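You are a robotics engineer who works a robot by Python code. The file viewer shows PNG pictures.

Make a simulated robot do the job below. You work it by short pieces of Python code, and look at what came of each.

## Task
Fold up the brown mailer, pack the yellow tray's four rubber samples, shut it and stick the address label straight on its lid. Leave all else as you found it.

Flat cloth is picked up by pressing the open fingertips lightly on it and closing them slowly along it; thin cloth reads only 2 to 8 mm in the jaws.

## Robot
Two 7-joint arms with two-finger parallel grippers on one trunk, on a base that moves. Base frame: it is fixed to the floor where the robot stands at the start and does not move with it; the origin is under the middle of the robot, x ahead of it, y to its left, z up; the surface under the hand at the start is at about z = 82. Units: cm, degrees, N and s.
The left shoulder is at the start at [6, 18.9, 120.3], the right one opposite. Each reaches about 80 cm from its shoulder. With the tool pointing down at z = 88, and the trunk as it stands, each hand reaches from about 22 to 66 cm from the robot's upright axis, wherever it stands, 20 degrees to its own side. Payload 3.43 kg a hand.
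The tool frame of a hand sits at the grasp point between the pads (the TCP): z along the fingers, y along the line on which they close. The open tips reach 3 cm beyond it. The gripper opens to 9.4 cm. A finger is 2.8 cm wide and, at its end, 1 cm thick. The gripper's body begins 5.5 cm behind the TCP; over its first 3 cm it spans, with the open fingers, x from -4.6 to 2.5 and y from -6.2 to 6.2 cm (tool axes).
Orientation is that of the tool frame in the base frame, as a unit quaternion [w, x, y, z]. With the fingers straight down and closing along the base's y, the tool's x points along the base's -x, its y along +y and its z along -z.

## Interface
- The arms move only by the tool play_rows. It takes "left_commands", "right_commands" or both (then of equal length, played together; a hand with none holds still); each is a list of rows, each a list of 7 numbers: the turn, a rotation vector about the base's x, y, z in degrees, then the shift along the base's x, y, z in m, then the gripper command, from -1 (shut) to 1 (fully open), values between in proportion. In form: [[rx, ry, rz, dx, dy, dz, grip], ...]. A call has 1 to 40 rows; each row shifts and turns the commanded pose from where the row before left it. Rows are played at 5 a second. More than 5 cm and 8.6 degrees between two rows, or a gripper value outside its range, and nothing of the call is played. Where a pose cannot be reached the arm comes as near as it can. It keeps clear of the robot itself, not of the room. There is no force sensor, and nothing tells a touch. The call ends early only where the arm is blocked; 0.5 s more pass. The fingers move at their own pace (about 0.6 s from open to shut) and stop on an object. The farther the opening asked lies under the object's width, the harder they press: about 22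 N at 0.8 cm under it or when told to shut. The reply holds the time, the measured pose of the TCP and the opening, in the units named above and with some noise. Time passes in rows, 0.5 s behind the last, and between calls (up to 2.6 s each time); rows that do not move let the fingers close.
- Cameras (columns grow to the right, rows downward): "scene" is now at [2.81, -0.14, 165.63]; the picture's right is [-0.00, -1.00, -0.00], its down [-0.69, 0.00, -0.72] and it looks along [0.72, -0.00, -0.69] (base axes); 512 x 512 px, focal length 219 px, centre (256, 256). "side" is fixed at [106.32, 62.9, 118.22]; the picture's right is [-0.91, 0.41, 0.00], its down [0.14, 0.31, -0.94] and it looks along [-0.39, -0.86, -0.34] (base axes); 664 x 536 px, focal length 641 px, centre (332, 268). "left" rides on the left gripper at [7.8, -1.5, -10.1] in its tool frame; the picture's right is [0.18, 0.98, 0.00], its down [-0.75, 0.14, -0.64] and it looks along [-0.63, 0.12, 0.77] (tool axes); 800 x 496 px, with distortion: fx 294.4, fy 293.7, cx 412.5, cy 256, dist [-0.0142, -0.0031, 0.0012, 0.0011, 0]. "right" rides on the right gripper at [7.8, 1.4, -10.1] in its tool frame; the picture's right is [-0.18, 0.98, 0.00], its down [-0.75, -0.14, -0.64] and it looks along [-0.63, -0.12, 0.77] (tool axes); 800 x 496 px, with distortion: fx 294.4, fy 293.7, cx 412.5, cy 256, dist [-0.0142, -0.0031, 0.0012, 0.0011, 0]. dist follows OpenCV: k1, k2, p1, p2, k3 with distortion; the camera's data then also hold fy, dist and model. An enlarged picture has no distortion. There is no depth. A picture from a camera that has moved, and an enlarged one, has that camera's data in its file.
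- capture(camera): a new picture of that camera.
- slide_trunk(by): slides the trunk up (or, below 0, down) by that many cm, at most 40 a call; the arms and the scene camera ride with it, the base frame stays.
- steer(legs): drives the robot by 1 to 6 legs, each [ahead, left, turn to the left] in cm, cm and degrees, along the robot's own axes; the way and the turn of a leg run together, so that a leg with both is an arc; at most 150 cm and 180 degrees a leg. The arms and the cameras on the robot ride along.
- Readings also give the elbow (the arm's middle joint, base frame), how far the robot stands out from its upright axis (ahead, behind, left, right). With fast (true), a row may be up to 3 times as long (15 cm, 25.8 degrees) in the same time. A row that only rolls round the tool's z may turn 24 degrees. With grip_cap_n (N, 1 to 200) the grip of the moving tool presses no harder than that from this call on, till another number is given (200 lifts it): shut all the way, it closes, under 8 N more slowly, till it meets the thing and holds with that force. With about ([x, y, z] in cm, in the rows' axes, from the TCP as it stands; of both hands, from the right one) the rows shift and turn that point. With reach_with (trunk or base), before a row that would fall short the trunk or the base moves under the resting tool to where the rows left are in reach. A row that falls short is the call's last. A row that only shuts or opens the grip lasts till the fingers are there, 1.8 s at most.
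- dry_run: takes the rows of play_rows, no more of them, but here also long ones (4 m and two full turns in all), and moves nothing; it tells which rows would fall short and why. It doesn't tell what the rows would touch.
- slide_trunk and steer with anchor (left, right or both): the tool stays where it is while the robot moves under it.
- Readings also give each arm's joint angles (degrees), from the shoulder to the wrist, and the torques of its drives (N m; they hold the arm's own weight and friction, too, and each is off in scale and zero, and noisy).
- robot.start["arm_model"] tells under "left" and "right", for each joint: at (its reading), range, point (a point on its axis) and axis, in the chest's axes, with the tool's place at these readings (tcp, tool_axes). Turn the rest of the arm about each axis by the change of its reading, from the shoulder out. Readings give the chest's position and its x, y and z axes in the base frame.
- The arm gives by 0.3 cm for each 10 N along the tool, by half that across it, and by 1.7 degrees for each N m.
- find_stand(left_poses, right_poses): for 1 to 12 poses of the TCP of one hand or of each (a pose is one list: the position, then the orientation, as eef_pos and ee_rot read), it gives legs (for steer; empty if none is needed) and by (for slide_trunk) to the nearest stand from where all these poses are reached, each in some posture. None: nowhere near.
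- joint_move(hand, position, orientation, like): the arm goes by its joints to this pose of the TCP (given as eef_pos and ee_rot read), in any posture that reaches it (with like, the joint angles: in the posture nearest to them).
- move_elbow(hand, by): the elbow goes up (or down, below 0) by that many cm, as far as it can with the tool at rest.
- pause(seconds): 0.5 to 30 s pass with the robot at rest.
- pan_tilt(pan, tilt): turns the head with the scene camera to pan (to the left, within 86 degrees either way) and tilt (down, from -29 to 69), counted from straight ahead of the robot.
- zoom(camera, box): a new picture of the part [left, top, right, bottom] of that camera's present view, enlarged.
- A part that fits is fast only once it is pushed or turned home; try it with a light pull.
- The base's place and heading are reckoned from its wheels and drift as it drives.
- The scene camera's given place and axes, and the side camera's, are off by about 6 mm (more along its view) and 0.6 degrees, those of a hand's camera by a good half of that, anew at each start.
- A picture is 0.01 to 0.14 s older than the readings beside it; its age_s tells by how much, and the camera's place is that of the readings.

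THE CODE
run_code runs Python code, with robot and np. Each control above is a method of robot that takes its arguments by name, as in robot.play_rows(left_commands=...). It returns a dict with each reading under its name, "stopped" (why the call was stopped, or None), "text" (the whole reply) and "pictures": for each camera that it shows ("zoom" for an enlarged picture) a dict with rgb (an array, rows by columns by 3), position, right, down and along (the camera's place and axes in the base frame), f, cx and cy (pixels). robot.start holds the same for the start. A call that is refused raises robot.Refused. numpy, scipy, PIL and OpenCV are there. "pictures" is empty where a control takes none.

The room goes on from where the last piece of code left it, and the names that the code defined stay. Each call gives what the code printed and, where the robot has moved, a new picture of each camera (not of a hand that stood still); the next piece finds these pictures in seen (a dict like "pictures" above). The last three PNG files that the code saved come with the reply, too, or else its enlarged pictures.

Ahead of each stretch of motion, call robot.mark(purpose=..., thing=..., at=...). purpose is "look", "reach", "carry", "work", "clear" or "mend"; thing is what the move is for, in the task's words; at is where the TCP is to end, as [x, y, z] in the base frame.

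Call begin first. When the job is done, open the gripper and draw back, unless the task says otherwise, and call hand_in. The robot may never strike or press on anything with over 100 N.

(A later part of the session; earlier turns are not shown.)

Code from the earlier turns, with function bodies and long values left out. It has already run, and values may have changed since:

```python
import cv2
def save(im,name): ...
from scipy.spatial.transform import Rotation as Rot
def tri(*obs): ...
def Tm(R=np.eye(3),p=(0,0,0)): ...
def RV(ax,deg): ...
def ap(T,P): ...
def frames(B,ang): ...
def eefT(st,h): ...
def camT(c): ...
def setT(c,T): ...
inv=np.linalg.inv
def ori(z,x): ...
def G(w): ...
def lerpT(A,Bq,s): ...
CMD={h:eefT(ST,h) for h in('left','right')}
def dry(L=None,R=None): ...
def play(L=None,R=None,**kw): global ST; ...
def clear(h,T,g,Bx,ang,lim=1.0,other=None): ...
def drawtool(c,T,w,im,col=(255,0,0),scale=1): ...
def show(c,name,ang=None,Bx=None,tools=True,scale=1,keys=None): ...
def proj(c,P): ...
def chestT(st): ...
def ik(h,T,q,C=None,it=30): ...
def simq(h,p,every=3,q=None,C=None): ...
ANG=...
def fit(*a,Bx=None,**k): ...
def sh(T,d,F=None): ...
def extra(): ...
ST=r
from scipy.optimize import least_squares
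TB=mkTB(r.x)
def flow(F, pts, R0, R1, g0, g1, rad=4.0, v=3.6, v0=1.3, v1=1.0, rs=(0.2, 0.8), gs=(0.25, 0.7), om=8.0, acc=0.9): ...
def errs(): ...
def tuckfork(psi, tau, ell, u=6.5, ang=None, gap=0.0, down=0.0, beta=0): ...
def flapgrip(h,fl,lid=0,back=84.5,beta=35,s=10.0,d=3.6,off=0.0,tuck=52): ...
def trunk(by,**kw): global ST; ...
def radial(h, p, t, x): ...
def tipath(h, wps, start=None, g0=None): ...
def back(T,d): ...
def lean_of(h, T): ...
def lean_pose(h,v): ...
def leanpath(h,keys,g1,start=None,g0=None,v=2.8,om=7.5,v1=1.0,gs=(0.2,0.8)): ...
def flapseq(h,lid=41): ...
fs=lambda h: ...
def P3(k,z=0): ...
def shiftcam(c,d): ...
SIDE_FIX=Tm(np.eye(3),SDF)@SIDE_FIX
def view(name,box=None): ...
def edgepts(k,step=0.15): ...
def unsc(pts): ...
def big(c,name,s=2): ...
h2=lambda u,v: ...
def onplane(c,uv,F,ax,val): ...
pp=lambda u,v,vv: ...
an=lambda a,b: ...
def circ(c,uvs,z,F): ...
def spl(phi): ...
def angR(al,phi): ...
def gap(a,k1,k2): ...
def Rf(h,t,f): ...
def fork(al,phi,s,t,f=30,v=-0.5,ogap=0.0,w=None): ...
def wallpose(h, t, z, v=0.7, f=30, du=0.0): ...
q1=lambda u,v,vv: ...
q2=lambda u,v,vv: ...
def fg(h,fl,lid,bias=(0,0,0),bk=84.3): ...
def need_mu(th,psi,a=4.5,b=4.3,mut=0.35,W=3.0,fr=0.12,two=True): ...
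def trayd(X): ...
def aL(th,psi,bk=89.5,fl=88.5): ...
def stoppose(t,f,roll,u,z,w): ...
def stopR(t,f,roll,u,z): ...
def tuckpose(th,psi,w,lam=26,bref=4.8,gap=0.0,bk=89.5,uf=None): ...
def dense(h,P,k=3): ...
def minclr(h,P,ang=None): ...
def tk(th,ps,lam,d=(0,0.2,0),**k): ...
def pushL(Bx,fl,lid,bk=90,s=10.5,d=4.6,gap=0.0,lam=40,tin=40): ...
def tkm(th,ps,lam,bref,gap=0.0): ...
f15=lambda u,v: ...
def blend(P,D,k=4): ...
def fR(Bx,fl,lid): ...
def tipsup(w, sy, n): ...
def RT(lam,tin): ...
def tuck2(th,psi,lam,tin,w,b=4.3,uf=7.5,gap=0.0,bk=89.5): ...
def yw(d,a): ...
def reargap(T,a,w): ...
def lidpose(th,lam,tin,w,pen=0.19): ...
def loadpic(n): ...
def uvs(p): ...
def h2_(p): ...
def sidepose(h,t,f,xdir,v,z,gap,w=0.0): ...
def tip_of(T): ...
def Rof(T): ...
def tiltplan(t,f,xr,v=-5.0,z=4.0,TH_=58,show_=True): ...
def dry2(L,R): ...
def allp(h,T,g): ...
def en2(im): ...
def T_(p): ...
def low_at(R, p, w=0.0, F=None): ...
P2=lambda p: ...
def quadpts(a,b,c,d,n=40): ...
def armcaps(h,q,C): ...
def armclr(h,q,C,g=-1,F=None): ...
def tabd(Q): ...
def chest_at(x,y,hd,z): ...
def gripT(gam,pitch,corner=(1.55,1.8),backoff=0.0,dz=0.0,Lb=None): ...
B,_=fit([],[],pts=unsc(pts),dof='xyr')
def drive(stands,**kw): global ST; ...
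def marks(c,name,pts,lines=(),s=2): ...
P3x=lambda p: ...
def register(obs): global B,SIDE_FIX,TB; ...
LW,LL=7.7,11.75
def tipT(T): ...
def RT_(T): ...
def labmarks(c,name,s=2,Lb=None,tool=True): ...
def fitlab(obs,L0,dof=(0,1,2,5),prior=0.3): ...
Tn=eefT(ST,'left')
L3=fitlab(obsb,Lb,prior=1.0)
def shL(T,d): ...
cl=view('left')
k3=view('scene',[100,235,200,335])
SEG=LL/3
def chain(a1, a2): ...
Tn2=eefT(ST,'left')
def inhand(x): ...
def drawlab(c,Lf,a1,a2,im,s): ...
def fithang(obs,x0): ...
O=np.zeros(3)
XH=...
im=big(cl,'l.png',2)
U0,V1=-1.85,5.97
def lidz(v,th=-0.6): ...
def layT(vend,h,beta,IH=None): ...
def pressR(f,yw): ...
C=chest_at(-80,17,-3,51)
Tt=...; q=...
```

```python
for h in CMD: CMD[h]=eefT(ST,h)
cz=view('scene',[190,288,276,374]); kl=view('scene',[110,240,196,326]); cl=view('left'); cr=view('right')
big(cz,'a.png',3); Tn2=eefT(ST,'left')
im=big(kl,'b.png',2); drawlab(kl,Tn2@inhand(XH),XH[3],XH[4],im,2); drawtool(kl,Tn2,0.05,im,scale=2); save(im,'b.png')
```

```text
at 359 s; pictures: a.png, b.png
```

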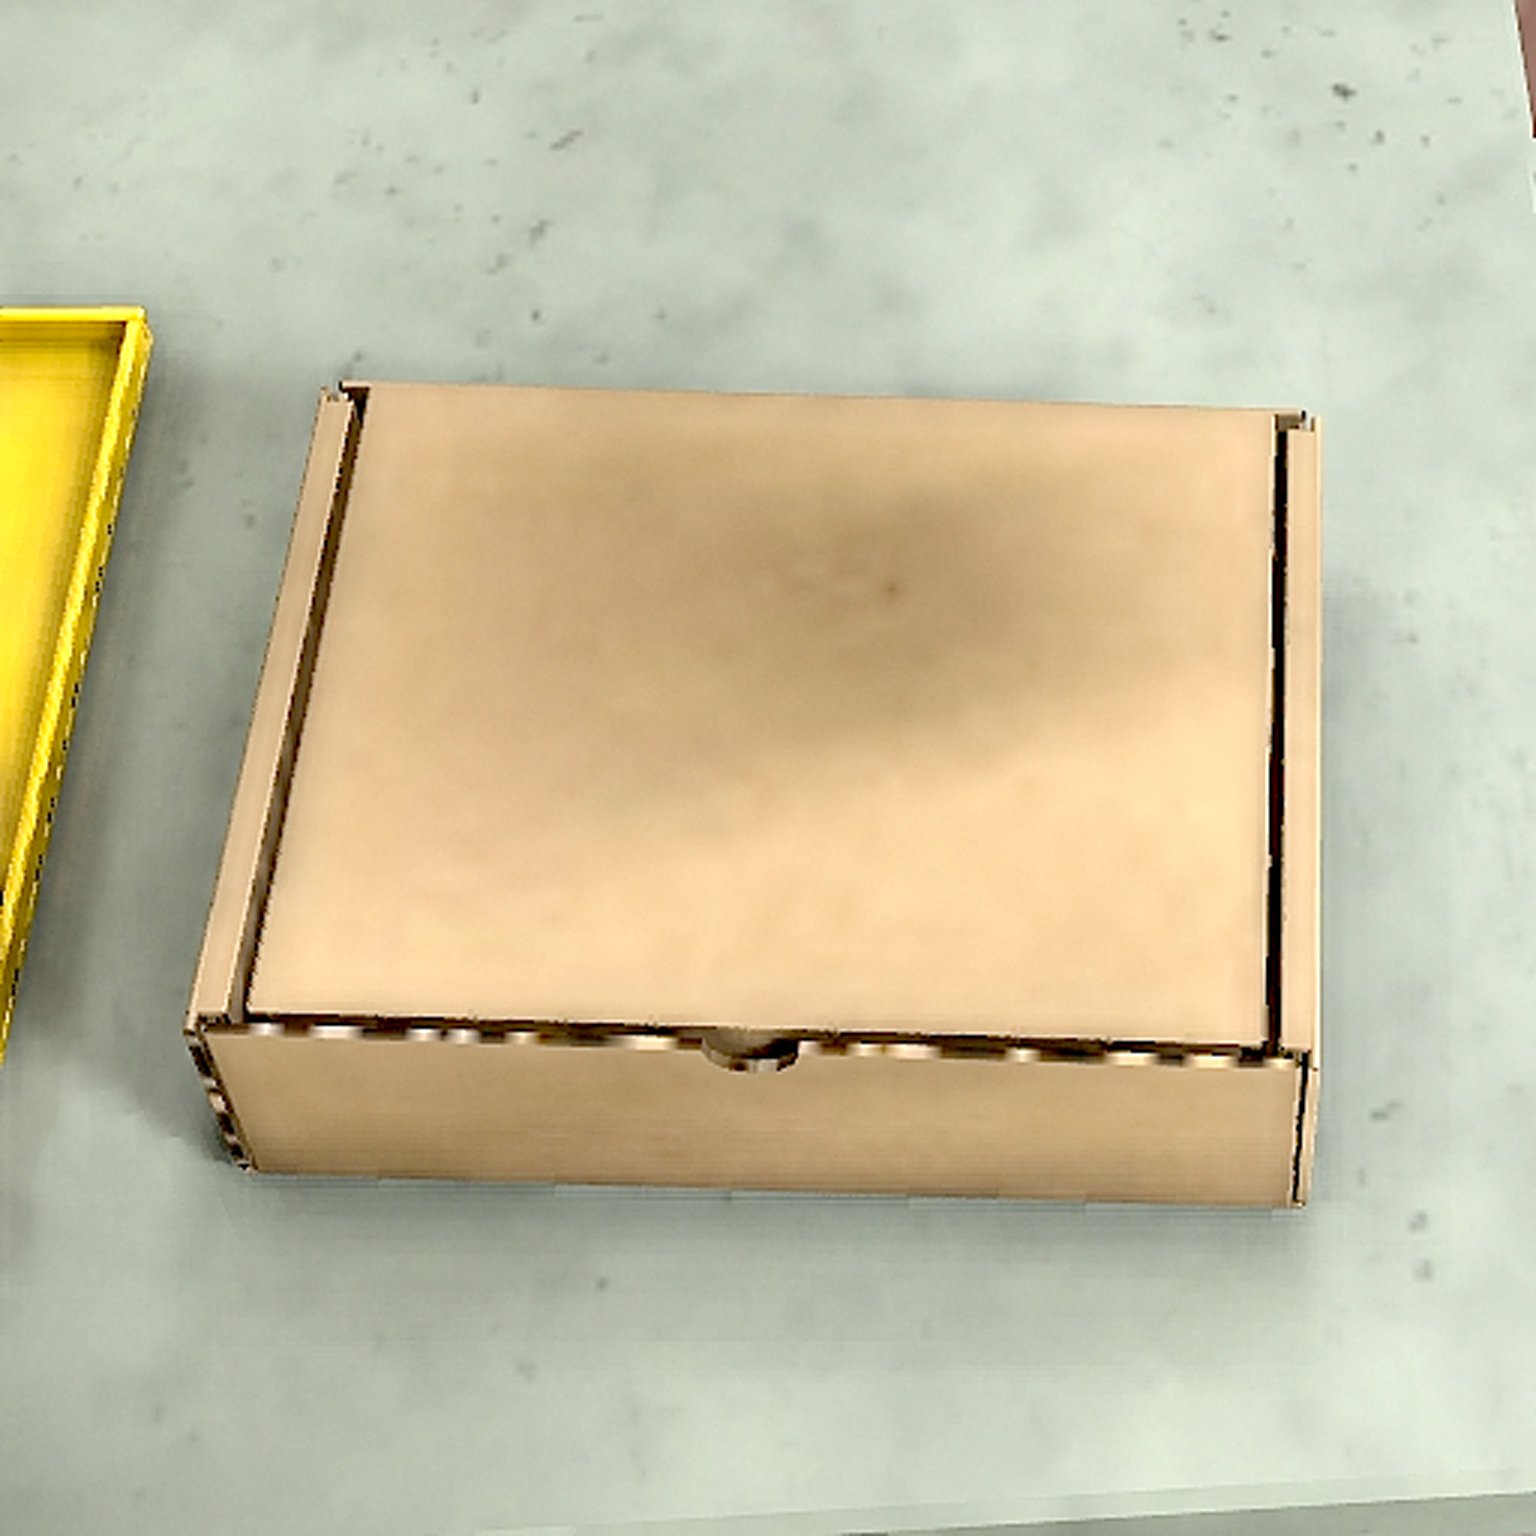

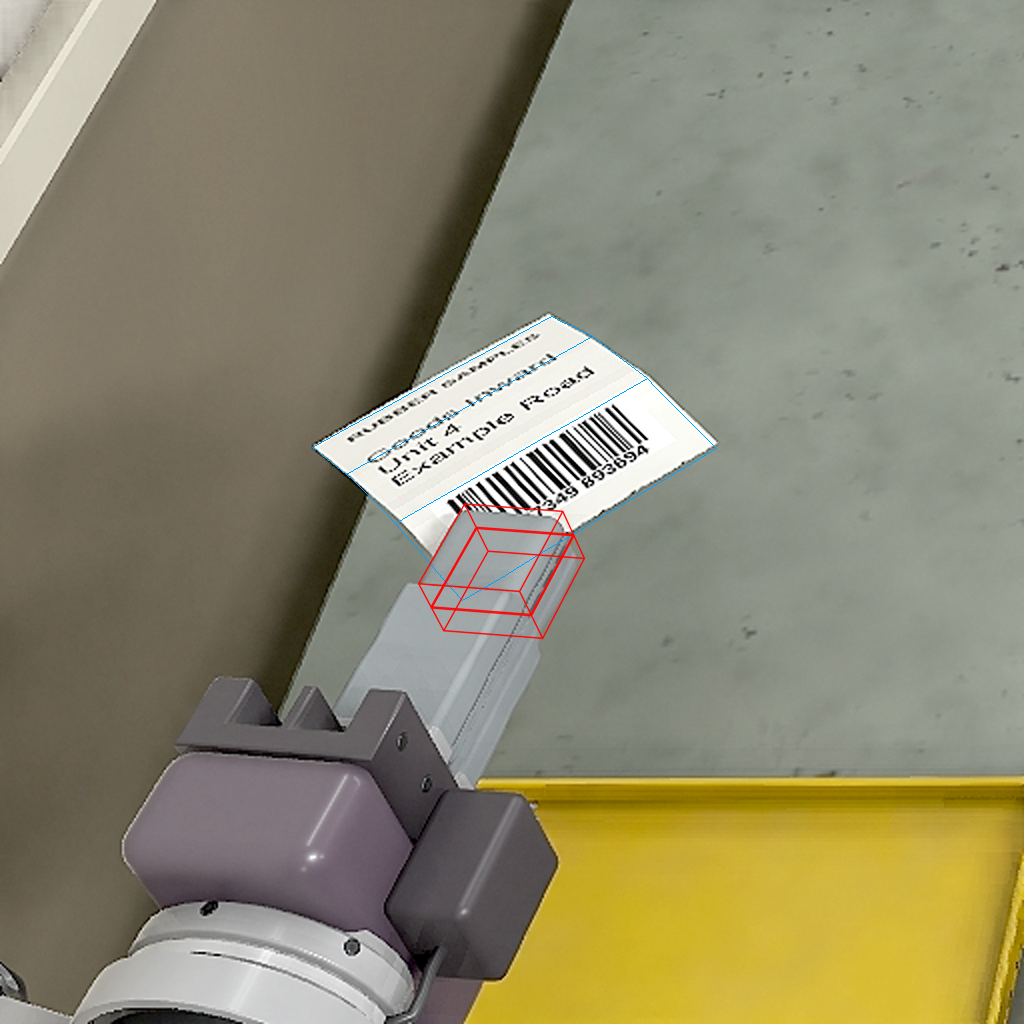

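```python
pts=[(cz,'sideR',(20.52,8.32,-0.3),P3x((1323,418))),(cz,'sideR',(20.52,-8.32,-0.3),P3x((1320,1068))),(cz,'sideR',(12.5,-8.32,-0.3),P3x((1307,1206))),
     (cz,'sideL',(-20.52,8.32,-0.3),P3x((321,388))),(cz,'sideL',(-20.52,-8.32,-0.3),P3x((184,1029))),(cz,'sideL',(-12.5,-8.32,-0.3),P3x((237,1167))),
     (cz,'lid',(11.6,16.0,-0.3),P3x((1278,411))),(cz,'lid',(-11.6,16.0,-0.3),P3x((368,381))),(cz,'lid',(11.6,32.1,-0.3),P3x((1267,1046))),(cz,'lid',(-11.6,32.1,-0.3),P3x((247,1012)))]
Bp=B; B,_=fit([],[],pts=unsc(pts),dof='xyr'); D=B@inv(Bp); TB=D@TB; SIDE_FIX=D@SIDE_FIX
show(cl,'l.png',scale=2,keys=['front','sideL','lid'],tools=False); show(cr,'r.png',scale=2,keys=['sideR','lid'],tools=False)
IH=inhand([0.72,0.58,37.8,0,0])
Th=layT(-3.4,8.5,25,IH); p0=tip_of(CMD['left']); p1=tip_of(Th); print(p0,p1)
PL=flow(B,[p0,p1+[-4,0,6],p1],Rof(CMD['left']),Rof(Th),-1,-1,rad=7,rs=(0.05,0.85),v=3.2,v0=0.9,v1=0.6,om=6)
simq('left',PL,3); print(len(PL),np.round(minclr('left',PL),1)); dry(L=PL+[(layT(-5.3,2.7,25,IH),-1)])
```

```text
fit xyr [ 0.35  1.38 -1.4 ] {} [] pts [-1.2 -0.9 -1.5 -1.2 -1.9  0.7  2.6 -0.9  2.1 -0.8  3.4  1.7 -1.2  1.6  0.3  2.4 -0.8 -0.4 -1.6 -0.5]
[-24.63  -1.32  37.53] [ 0.5  -2.57 15.97]
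0 [ 37.  23.  58. 101. -42. -90. -91.] 
3 [ 34.  28.  57.  98. -54. -85. -89.] 
6 [ 29.  37.  55.  91. -65. -80. -82.] 
9 [ 21.  51.  50.  80. -76. -75. -72.] 
12 [ 16.  60.  49.  73. -73. -76. -72.] 
13 [ 15.  61.  49.  72. -72. -76. -72.] 
14 [3.5 3.5 3.5 3.5 3.5 3.5 3.5 3.5 3.5 3.5 3.5 3.5 3.5 3.5]
left 15 rows: every row is in reach
at 359 s; pictures: scene, side, l.png, r.png
```

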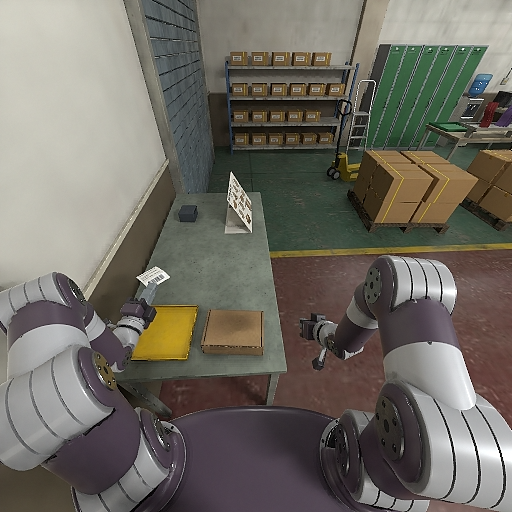

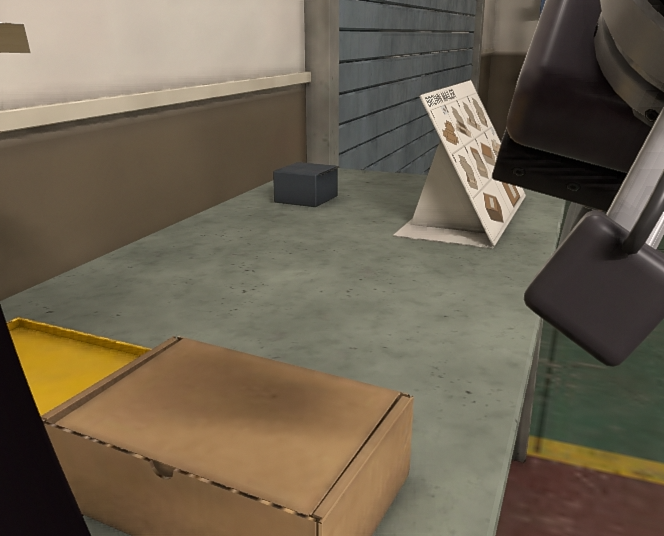

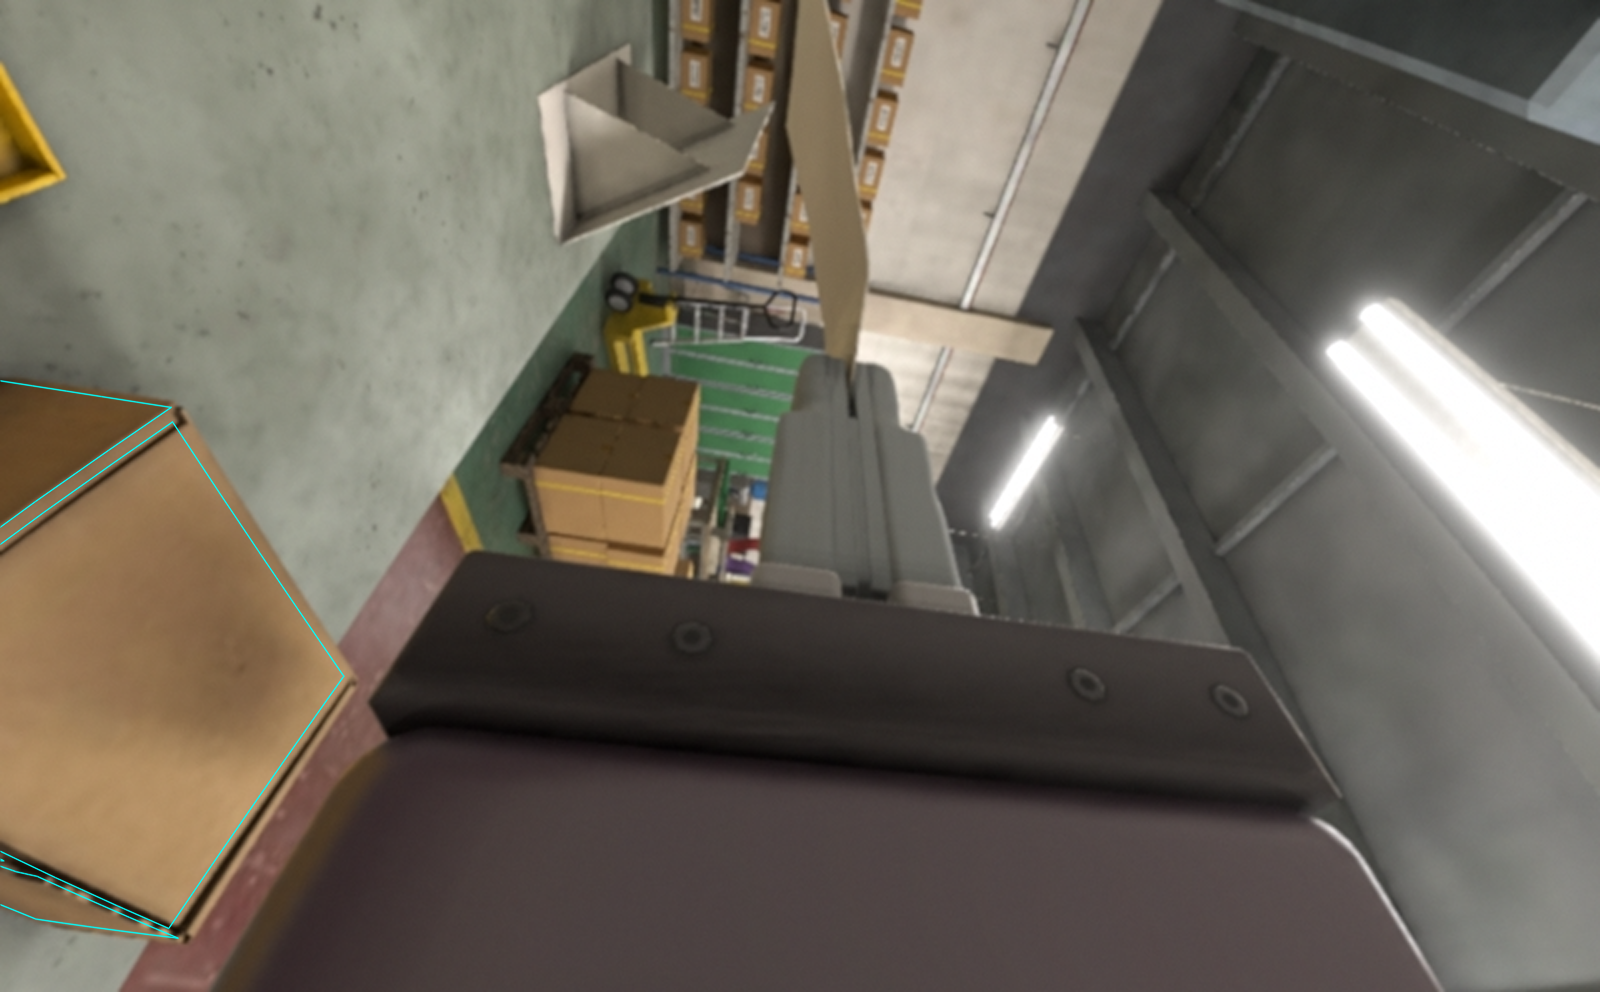

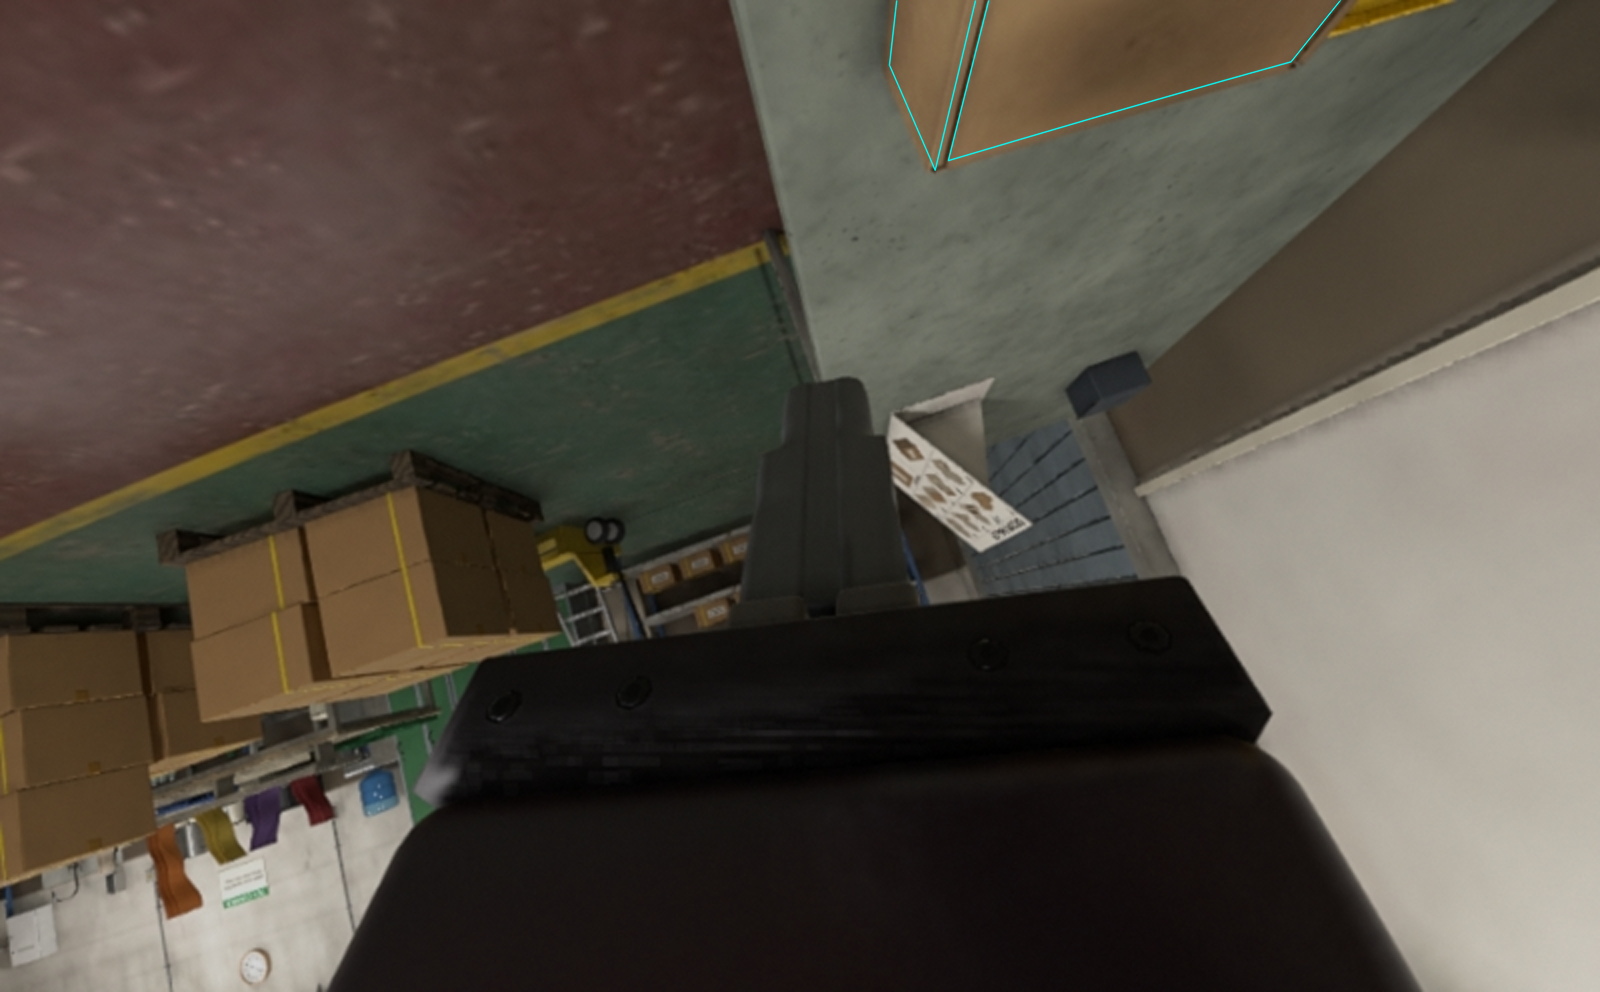

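```python
robot.mark(purpose='carry',thing='address label',at=[float(x) for x in PL[-1][0][:3,3]])
play(L=PL); extra(); errs()
Tn2=eefT(ST,'left'); cz=view('scene',[190,288,276,374]); cl=view('left'); zs=view('side',[60,215,430,514]); cr=view('right',[380,0,800,260])
TGT=[(U0,-5.76,lidz(-5.76)),(U0+LW,-5.76,lidz(-5.76)),(U0+LW,V1,lidz(V1)),(U0,V1,lidz(V1))]
def laymarks(c,name,s,a1=None,a2=None,T=None):
    P=[ap(B,p) for p in TGT]; Ld=[ap(frames(B,ANG)['lid'],p) for p in((11.6,16,-.3),(-11.6,16,-.3),(-11.6,32.1,-.3),(11.6,32.1,-.3))]
    im=marks(c,None,P+Ld,s=s)
    if a1 is not None: drawlab(c,(eefT(ST,'left') if T is None else T)@IH,a1,a2,im,s)
    save(im,name)
laymarks(cz,'a.png',3,13,8.5); laymarks(cl,'l.png',2,13,8.5); laymarks(zs,'b.png',2,13,8.5)
```

```text
left tip(box) [ 0.24 -2.7  15.84] err [ 0.25 -0.14 -0.13] 0.6 deg w 0.05 q [15.2, 60.9, 49.8, 71.8, -72.1, -75.9, -71.8] tau [0.38, -12.22, -6.82, -0.63, 0.43, -1.1, -0.08]
right tip(box) [25.02 -6.86 26.07] err [ 0.19 -0.19  0.14] 0.2 deg w 0.04 q [9.3, 1.8, 61.1, 114.4, -30.3, -40.4, 20.3] tau [0.1, -7.09, -7.43, -2.39, -0.02, -0.9, 0.12]
t 362.3 chest [126.89, 54.16, 132.21]
left err(box) [-0.26 -0.13 -0.13] rot(box) [-0.48 -0.26  0.15]
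right err(box) [-0.26 -0.05  0.14] rot(box) [ 0.08 -0.17  0.04]
at 362 s; pictures: scene, left, side, a.png, l.png, b.png
```

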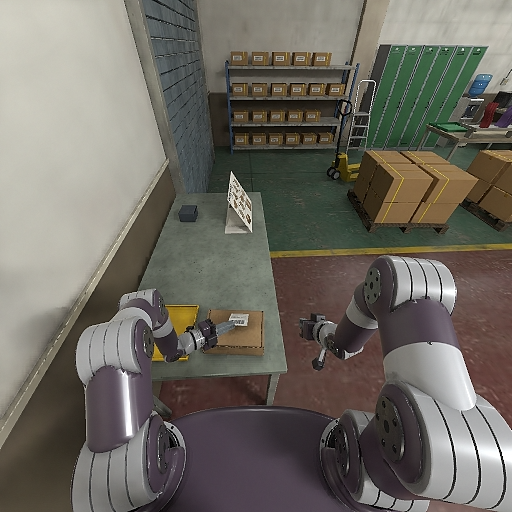

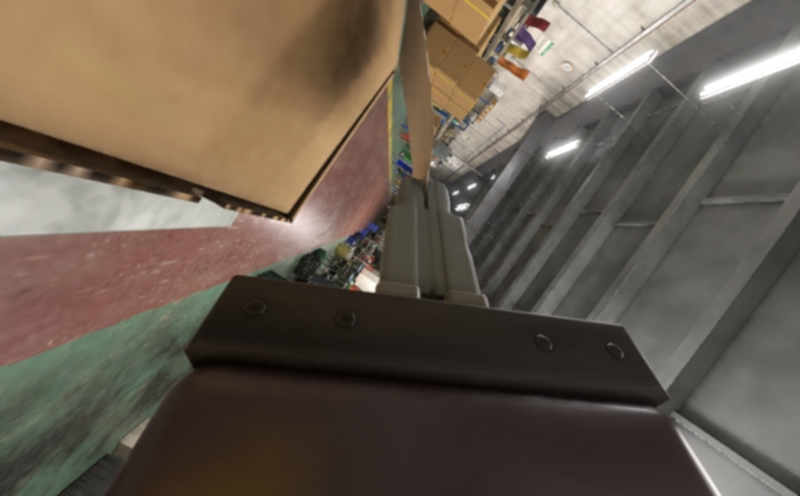

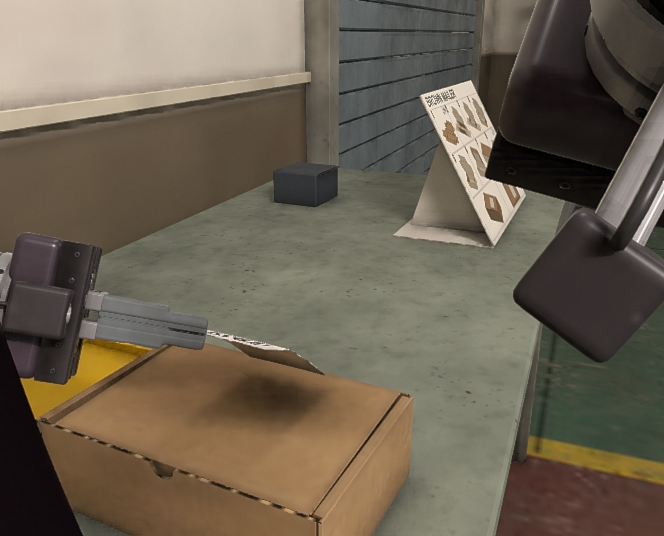

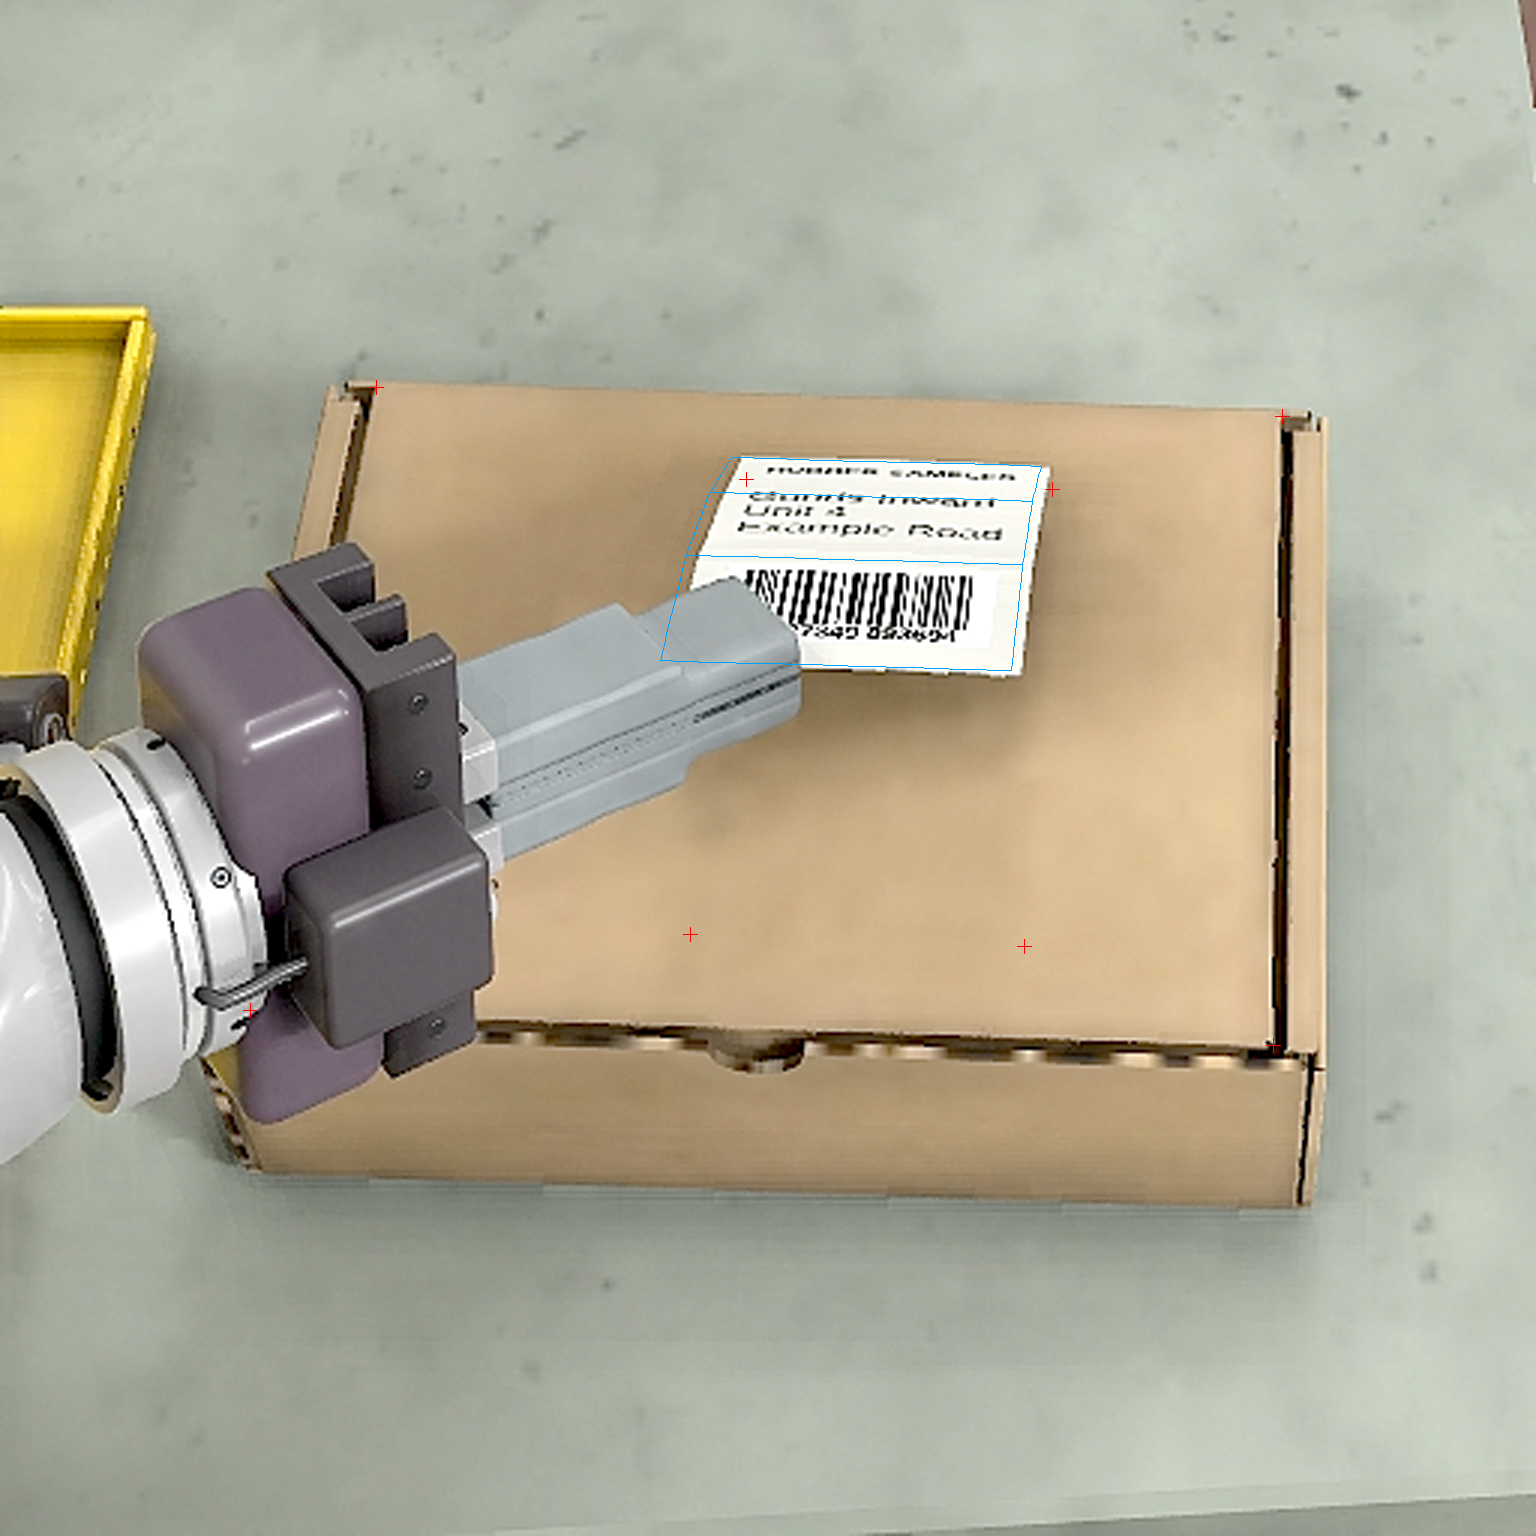

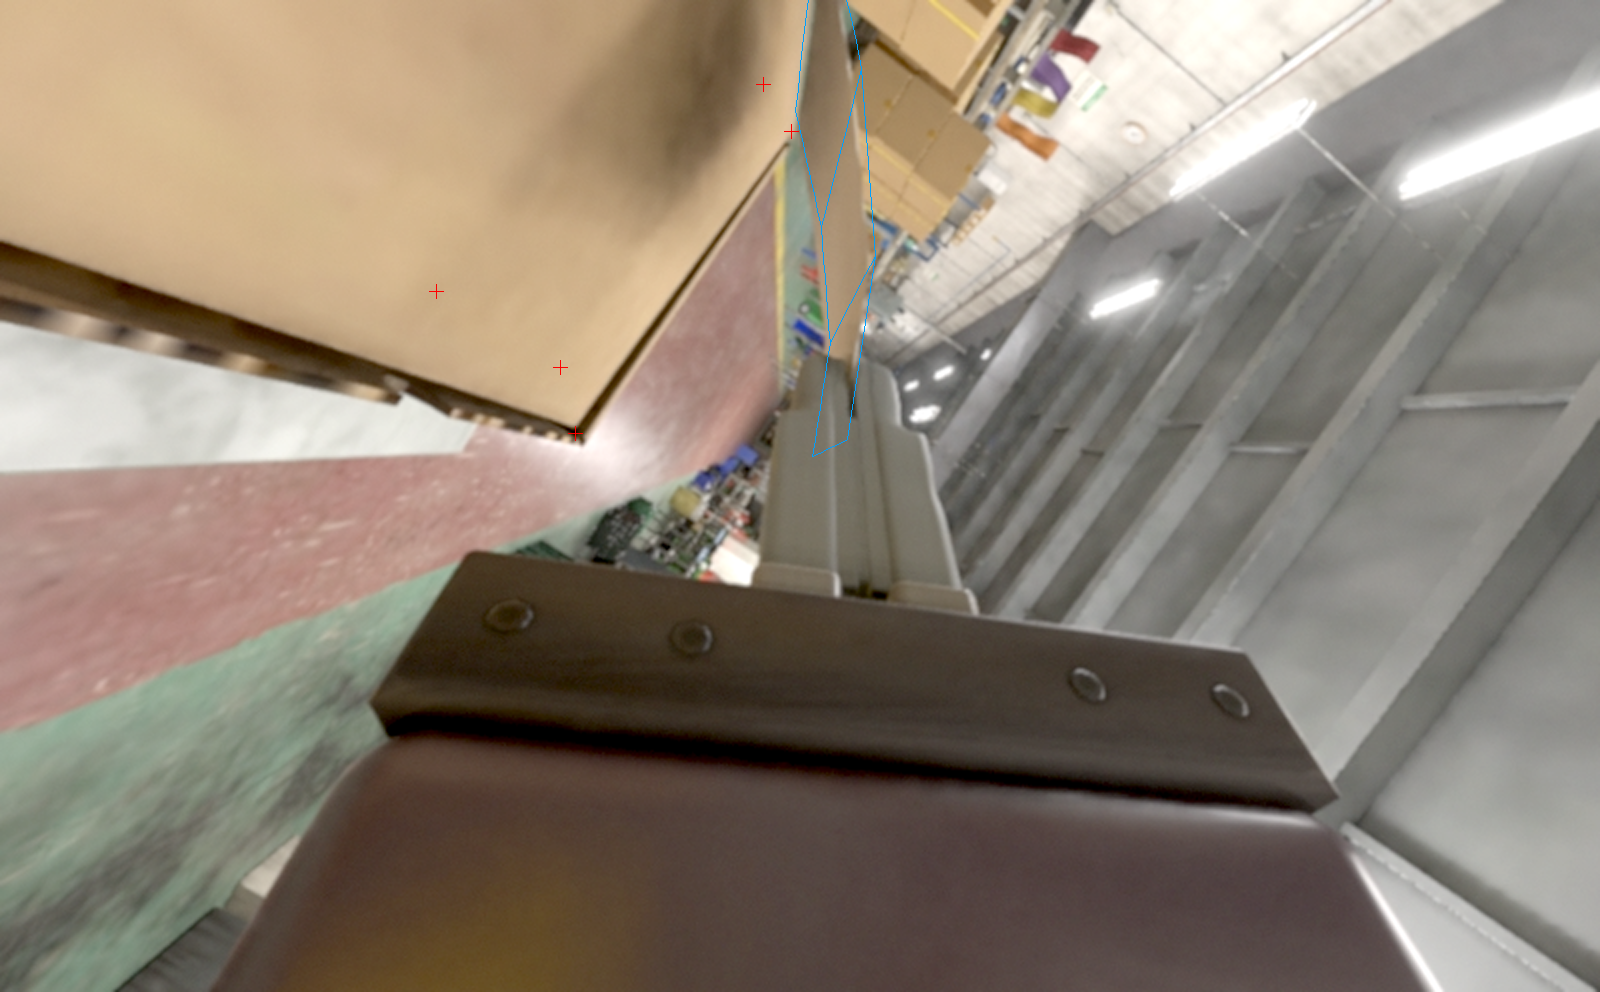

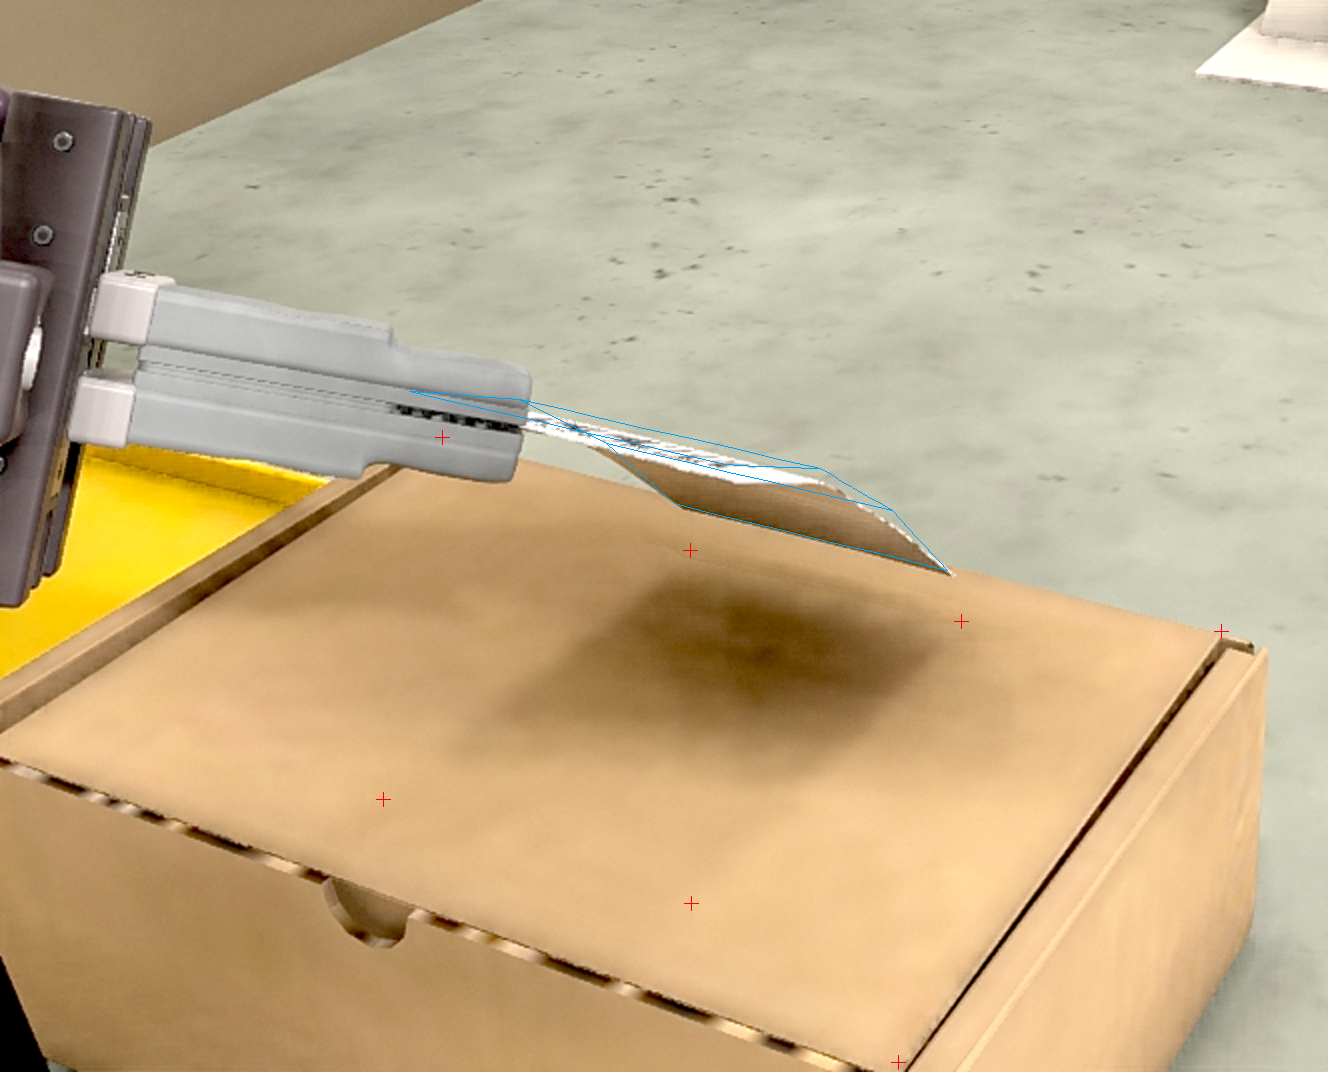

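```python
Fb=frames(B,ANG)
def refine(c,obs,pr=(1.5,1.5,1.5,3,3,3)):
    Tc=camT(c); cen=B[:3,3]
    def mk(x):
        R=Rot.from_rotvec(np.radians(x[3:])).as_matrix(); return setT(c,Tm(R,cen-R@cen+x[:3])@Tc)
    f=lambda x:np.r_[np.concatenate([proj(mk(x),ap(Fb[k],p))-uv for k,p,uv in obs]),x*np.array(pr)]
    r=least_squares(f,np.zeros(6)); print('cam',r.x.round(2),'res',r.fun[:-6].round(1)); return mk(r.x)
czr=refine(cz,[('sideR',(20.52,8.32,-0.3),P3x((1329,419))),('sideR',(20.52,-8.32,-0.3),P3x((1326,1069))),('sideR',(12.5,-8.32,-0.3),P3x((1313,1207))),('sideL',(-20.52,8.32,-0.3),P3x((327,388))),
   ('lid',(11.6,15.9,-0.3),P3x((1283,411))),('lid',(-11.6,15.9,-0.3),P3x((374,381))),('lid',(11.6,32.05,-0.3),P3x((1273,1046))),('front',(-12.28,-8.16,-0.3),P3x((261,1171)))])
zsr=refine(zs,[('lid',(11.6,15.9,-0.3),P2((1221,638))),('sideR',(20.52,8.32,-0.3),P2((1268,651))),('sideR',(12.5,8.32,-0.3),P2((1253,915))),('lid',(11.6,32.05,-0.3),P2((905,1070))),
   ('front',(-1.01,-15.99,-0.3),P2((322,885))),('front',(1.01,-15.99,-0.3),P2((410,917)))])
Cs_={}
for n,a,b in(('FL',(741,456),(680,508)),('FR',(1051,466),(955,577)),('NR',(1022,677),(738,485))):
    p,e=tri((czr,*P3x(a)),(zsr,*P2(b))); Cs_[n]=ap(inv(B),p); print(n,Cs_[n],e)
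Mo=ap(inv(B)@Tn2@IH,chain(13,8.5).reshape(-1,3)).reshape(2,4,3); print('model',Mo[0,3],Mo[1,3],Mo[1,0])
e=Cs_['FR']-Cs_['FL']; print('far edge yaw',np.degrees(np.arctan2(e[1],e[0])),'roll',np.degrees(np.arctan2(e[2],e[0])))
e=Cs_['FR']-Cs_['NR']; print('right edge yaw',np.degrees(np.arctan2(-e[0],e[1])))
for z in(9.3,):
    a=onplane(czr,P3x((741,456)),B,2,z); b=onplane(czr,P3x((1051,466)),B,2,z); print('scene only',np.degrees(np.arctan2(*(b-a)[[1,0]])))
a=onplane(czr,P3x((812,669)),B,2,16.1); b=onplane(czr,P3x((1022,677)),B,2,16.1); print('near edge',np.degrees(np.arctan2(*(b-a)[[1,0]])))
```

```text
cam [-0.2  -0.12 -0.4   0.14 -0.01 -0.07] res [-0.5 -1.4 -0.3 -0.4 -1.3  1.5  1.4 -1.6 -0.2  0.2 -0.5  0.6  0.3 -0.1  1.1  1.2]
cam [-0.16 -0.24 -0.14  0.42 -0.01 -0.28] res [ 1.  -3.3  0.1 -3.3 -2.   5.4 -1.6  0.5  3.   1.  -0.5 -0.3]
FL [-1.84  5.79  9.17] [0.04, 0.04]
FR [5.85 5.77 9.21] [0.03, 0.03]
NR [ 5.83 -3.46 15.95] [0.0, 0.0]
model [-2.1   5.74  9.24] [5.6  5.76 9.27] [ 5.59 -3.51 16.26]
far edge yaw -0.14640618798669328 roll 0.270022597716331
right edge yaw -0.14282119374675484
scene only -0.018071415683648843
near edge -0.3281335120696879
at 362 s; pictures: none, as the robot has not moved
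```

```python
T0=CMD['left']; vn,hn=Cs_['NR'][1],Cs_['NR'][2]-7.86
prof=[(-3.36,7.5),(-3.29,6.9),(-3.6,6.45),(-4.15,5.75),(-4.62,4.95),(-4.98,4.15),(-5.2,3.4),(-5.31,2.85),(-5.35,2.55)]
PL=[(sh(T0,(0,v-vn,h-hn)),-1) for v,h in prof]
for T,g in PL[3:]: print(clear('left',sh(T,(0,0,-0.35)),-1,B,ANG,1.0))
RP=pressR(32,50)
for f,yw in((35,35),(32,50),(28,45)):
    print(f,yw,clear('right',low_at(pressR(f,yw),(2,4,7.8),3.2),G(3.2),B,ANG,0.0,other=(PL[-1][0],-1)))
Tw=low_at(RP,(16,3,16),3.2); p0=tip_of(CMD['right'])
PRw=flow(B,[p0,tip_of(Tw)],Rof(CMD['right']),RP,-1,G(3.2),rs=(0,1),v=2.5,om=7)
q=simq('right',PRw,3); simq('right',[(lerpT(Tw,low_at(RP,(2,4,7.8),3.2),s),0) for s in np.linspace(0,1,7)]+[(low_at(RP,(2,v,7.8),3.2),0) for v in(2,0,-2,-4)],2,q=q)
dry2(PL,PRw); print(len(PL),len(PRw))
```

```text
[]
[]
[]
['body/front 0.99', 'cam/sideL 0.93', 'cam/spL 0.89']
['body/front 0.86', 'cam/front 0.95', 'cam/efL 0.94', 'cam/sideL 0.52', 'cam/spL 0.60']
['f-/lid 0.97', 'body/front 0.76', 'cam/front 0.84', 'cam/efL 0.76', 'cam/sideL 0.45', 'cam/spL 0.61', 'cam/inL 1.00']
35 35 ['f+/lid -0.13', 'f-/lid -0.15', 'hands 2.3']
32 50 ['f+/lid -0.12', 'f-/lid -0.15', 'hands 3.5']
28 45 ['f+/lid -0.11', 'f-/lid -0.14', 'hands 3.3']
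0 [  9.   6.  61. 110. -33. -39.  19.] 
3 [  3.  21.  55.  95. -47. -31.  19.] 
6 [ -1.  38.  42.  85. -67. -24.  27.] 
7 [ -2.  42.  38.  84. -72. -23.  30.] 
0 [ -2.  42.  38.  84. -72. -23.  30.] 
2 [ -9.  47.  39.  77. -65. -21.  29.] 
4 [-15.  53.  39.  70. -60. -19.  31.] 
6 [-21.  62.  35.  63. -58. -16.  35.] 
8 [-24.  52.  49.  61. -44. -18.  23.] 
10 [-27.  45.  61.  61. -33. -20.  13.] 
every row is in reach
9 8
at 362 s; pictures: scene, side
```

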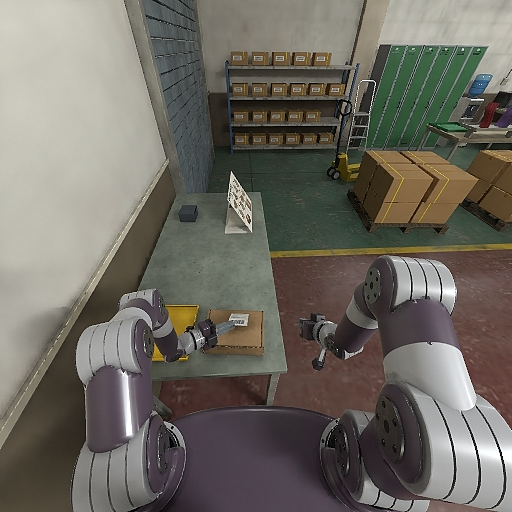

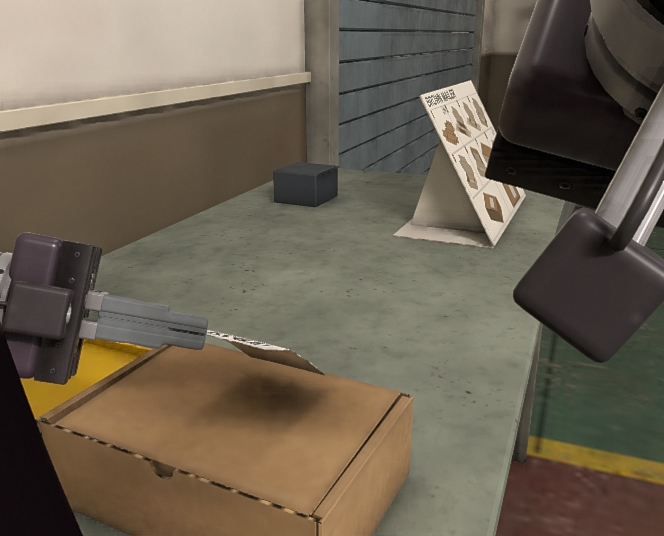

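```python
RP=pressR(35,47); WP=2.4
Tw=low_at(RP,(16,3,16),WP)
PRw=flow(B,[p0,tip_of(Tw)],Rof(CMD['right']),RP,-1,G(WP),rs=(0,1),v=2.3,om=7)
robot.mark(purpose='carry',thing='address label',at=[float(x) for x in PL[-1][0][:3,3]])
st_l=ST
play(L=PL,R=PRw); extra(); errs()
cz=view('scene',[190,288,276,374]); cl=view('left'); zs=view('side',[60,250,430,536])
laymarks(cz,'a.png',3); laymarks(cl,'l.png',2); laymarks(zs,'b.png',2)
```

```text
left tip(box) [ 0.26 -4.53 10.25] err [ 0.2  -0.15 -0.17] 0.6 deg w 0.05 q [16.4, 72.8, 48.9, 63.3, -72.7, -76.5, -74.2] tau [0.47, -11.77, -6.57, -0.57, 0.23, -1.08, -0.05]
right tip(box) [15.52  2.9  16.71] err [ 0.37 -0.2   0.03] 0.2 deg w 2.4 q [-2.4, 38.0, 44.3, 83.1, -61.3, -25.8, 22.1] tau [-0.21, -13.66, -8.21, -3.22, 0.14, -0.74, 0.08]
t 365.3 chest [126.94, 54.17, 132.25]
left err(box) [-0.24 -0.07 -0.17] rot(box) [-0.49 -0.33  0.21]
right err(box) [-0.38 -0.19  0.03] rot(box) [ 0.04 -0.07  0.14]
at 365 s; pictures: scene, right, left, side, a.png, l.png, b.png
```

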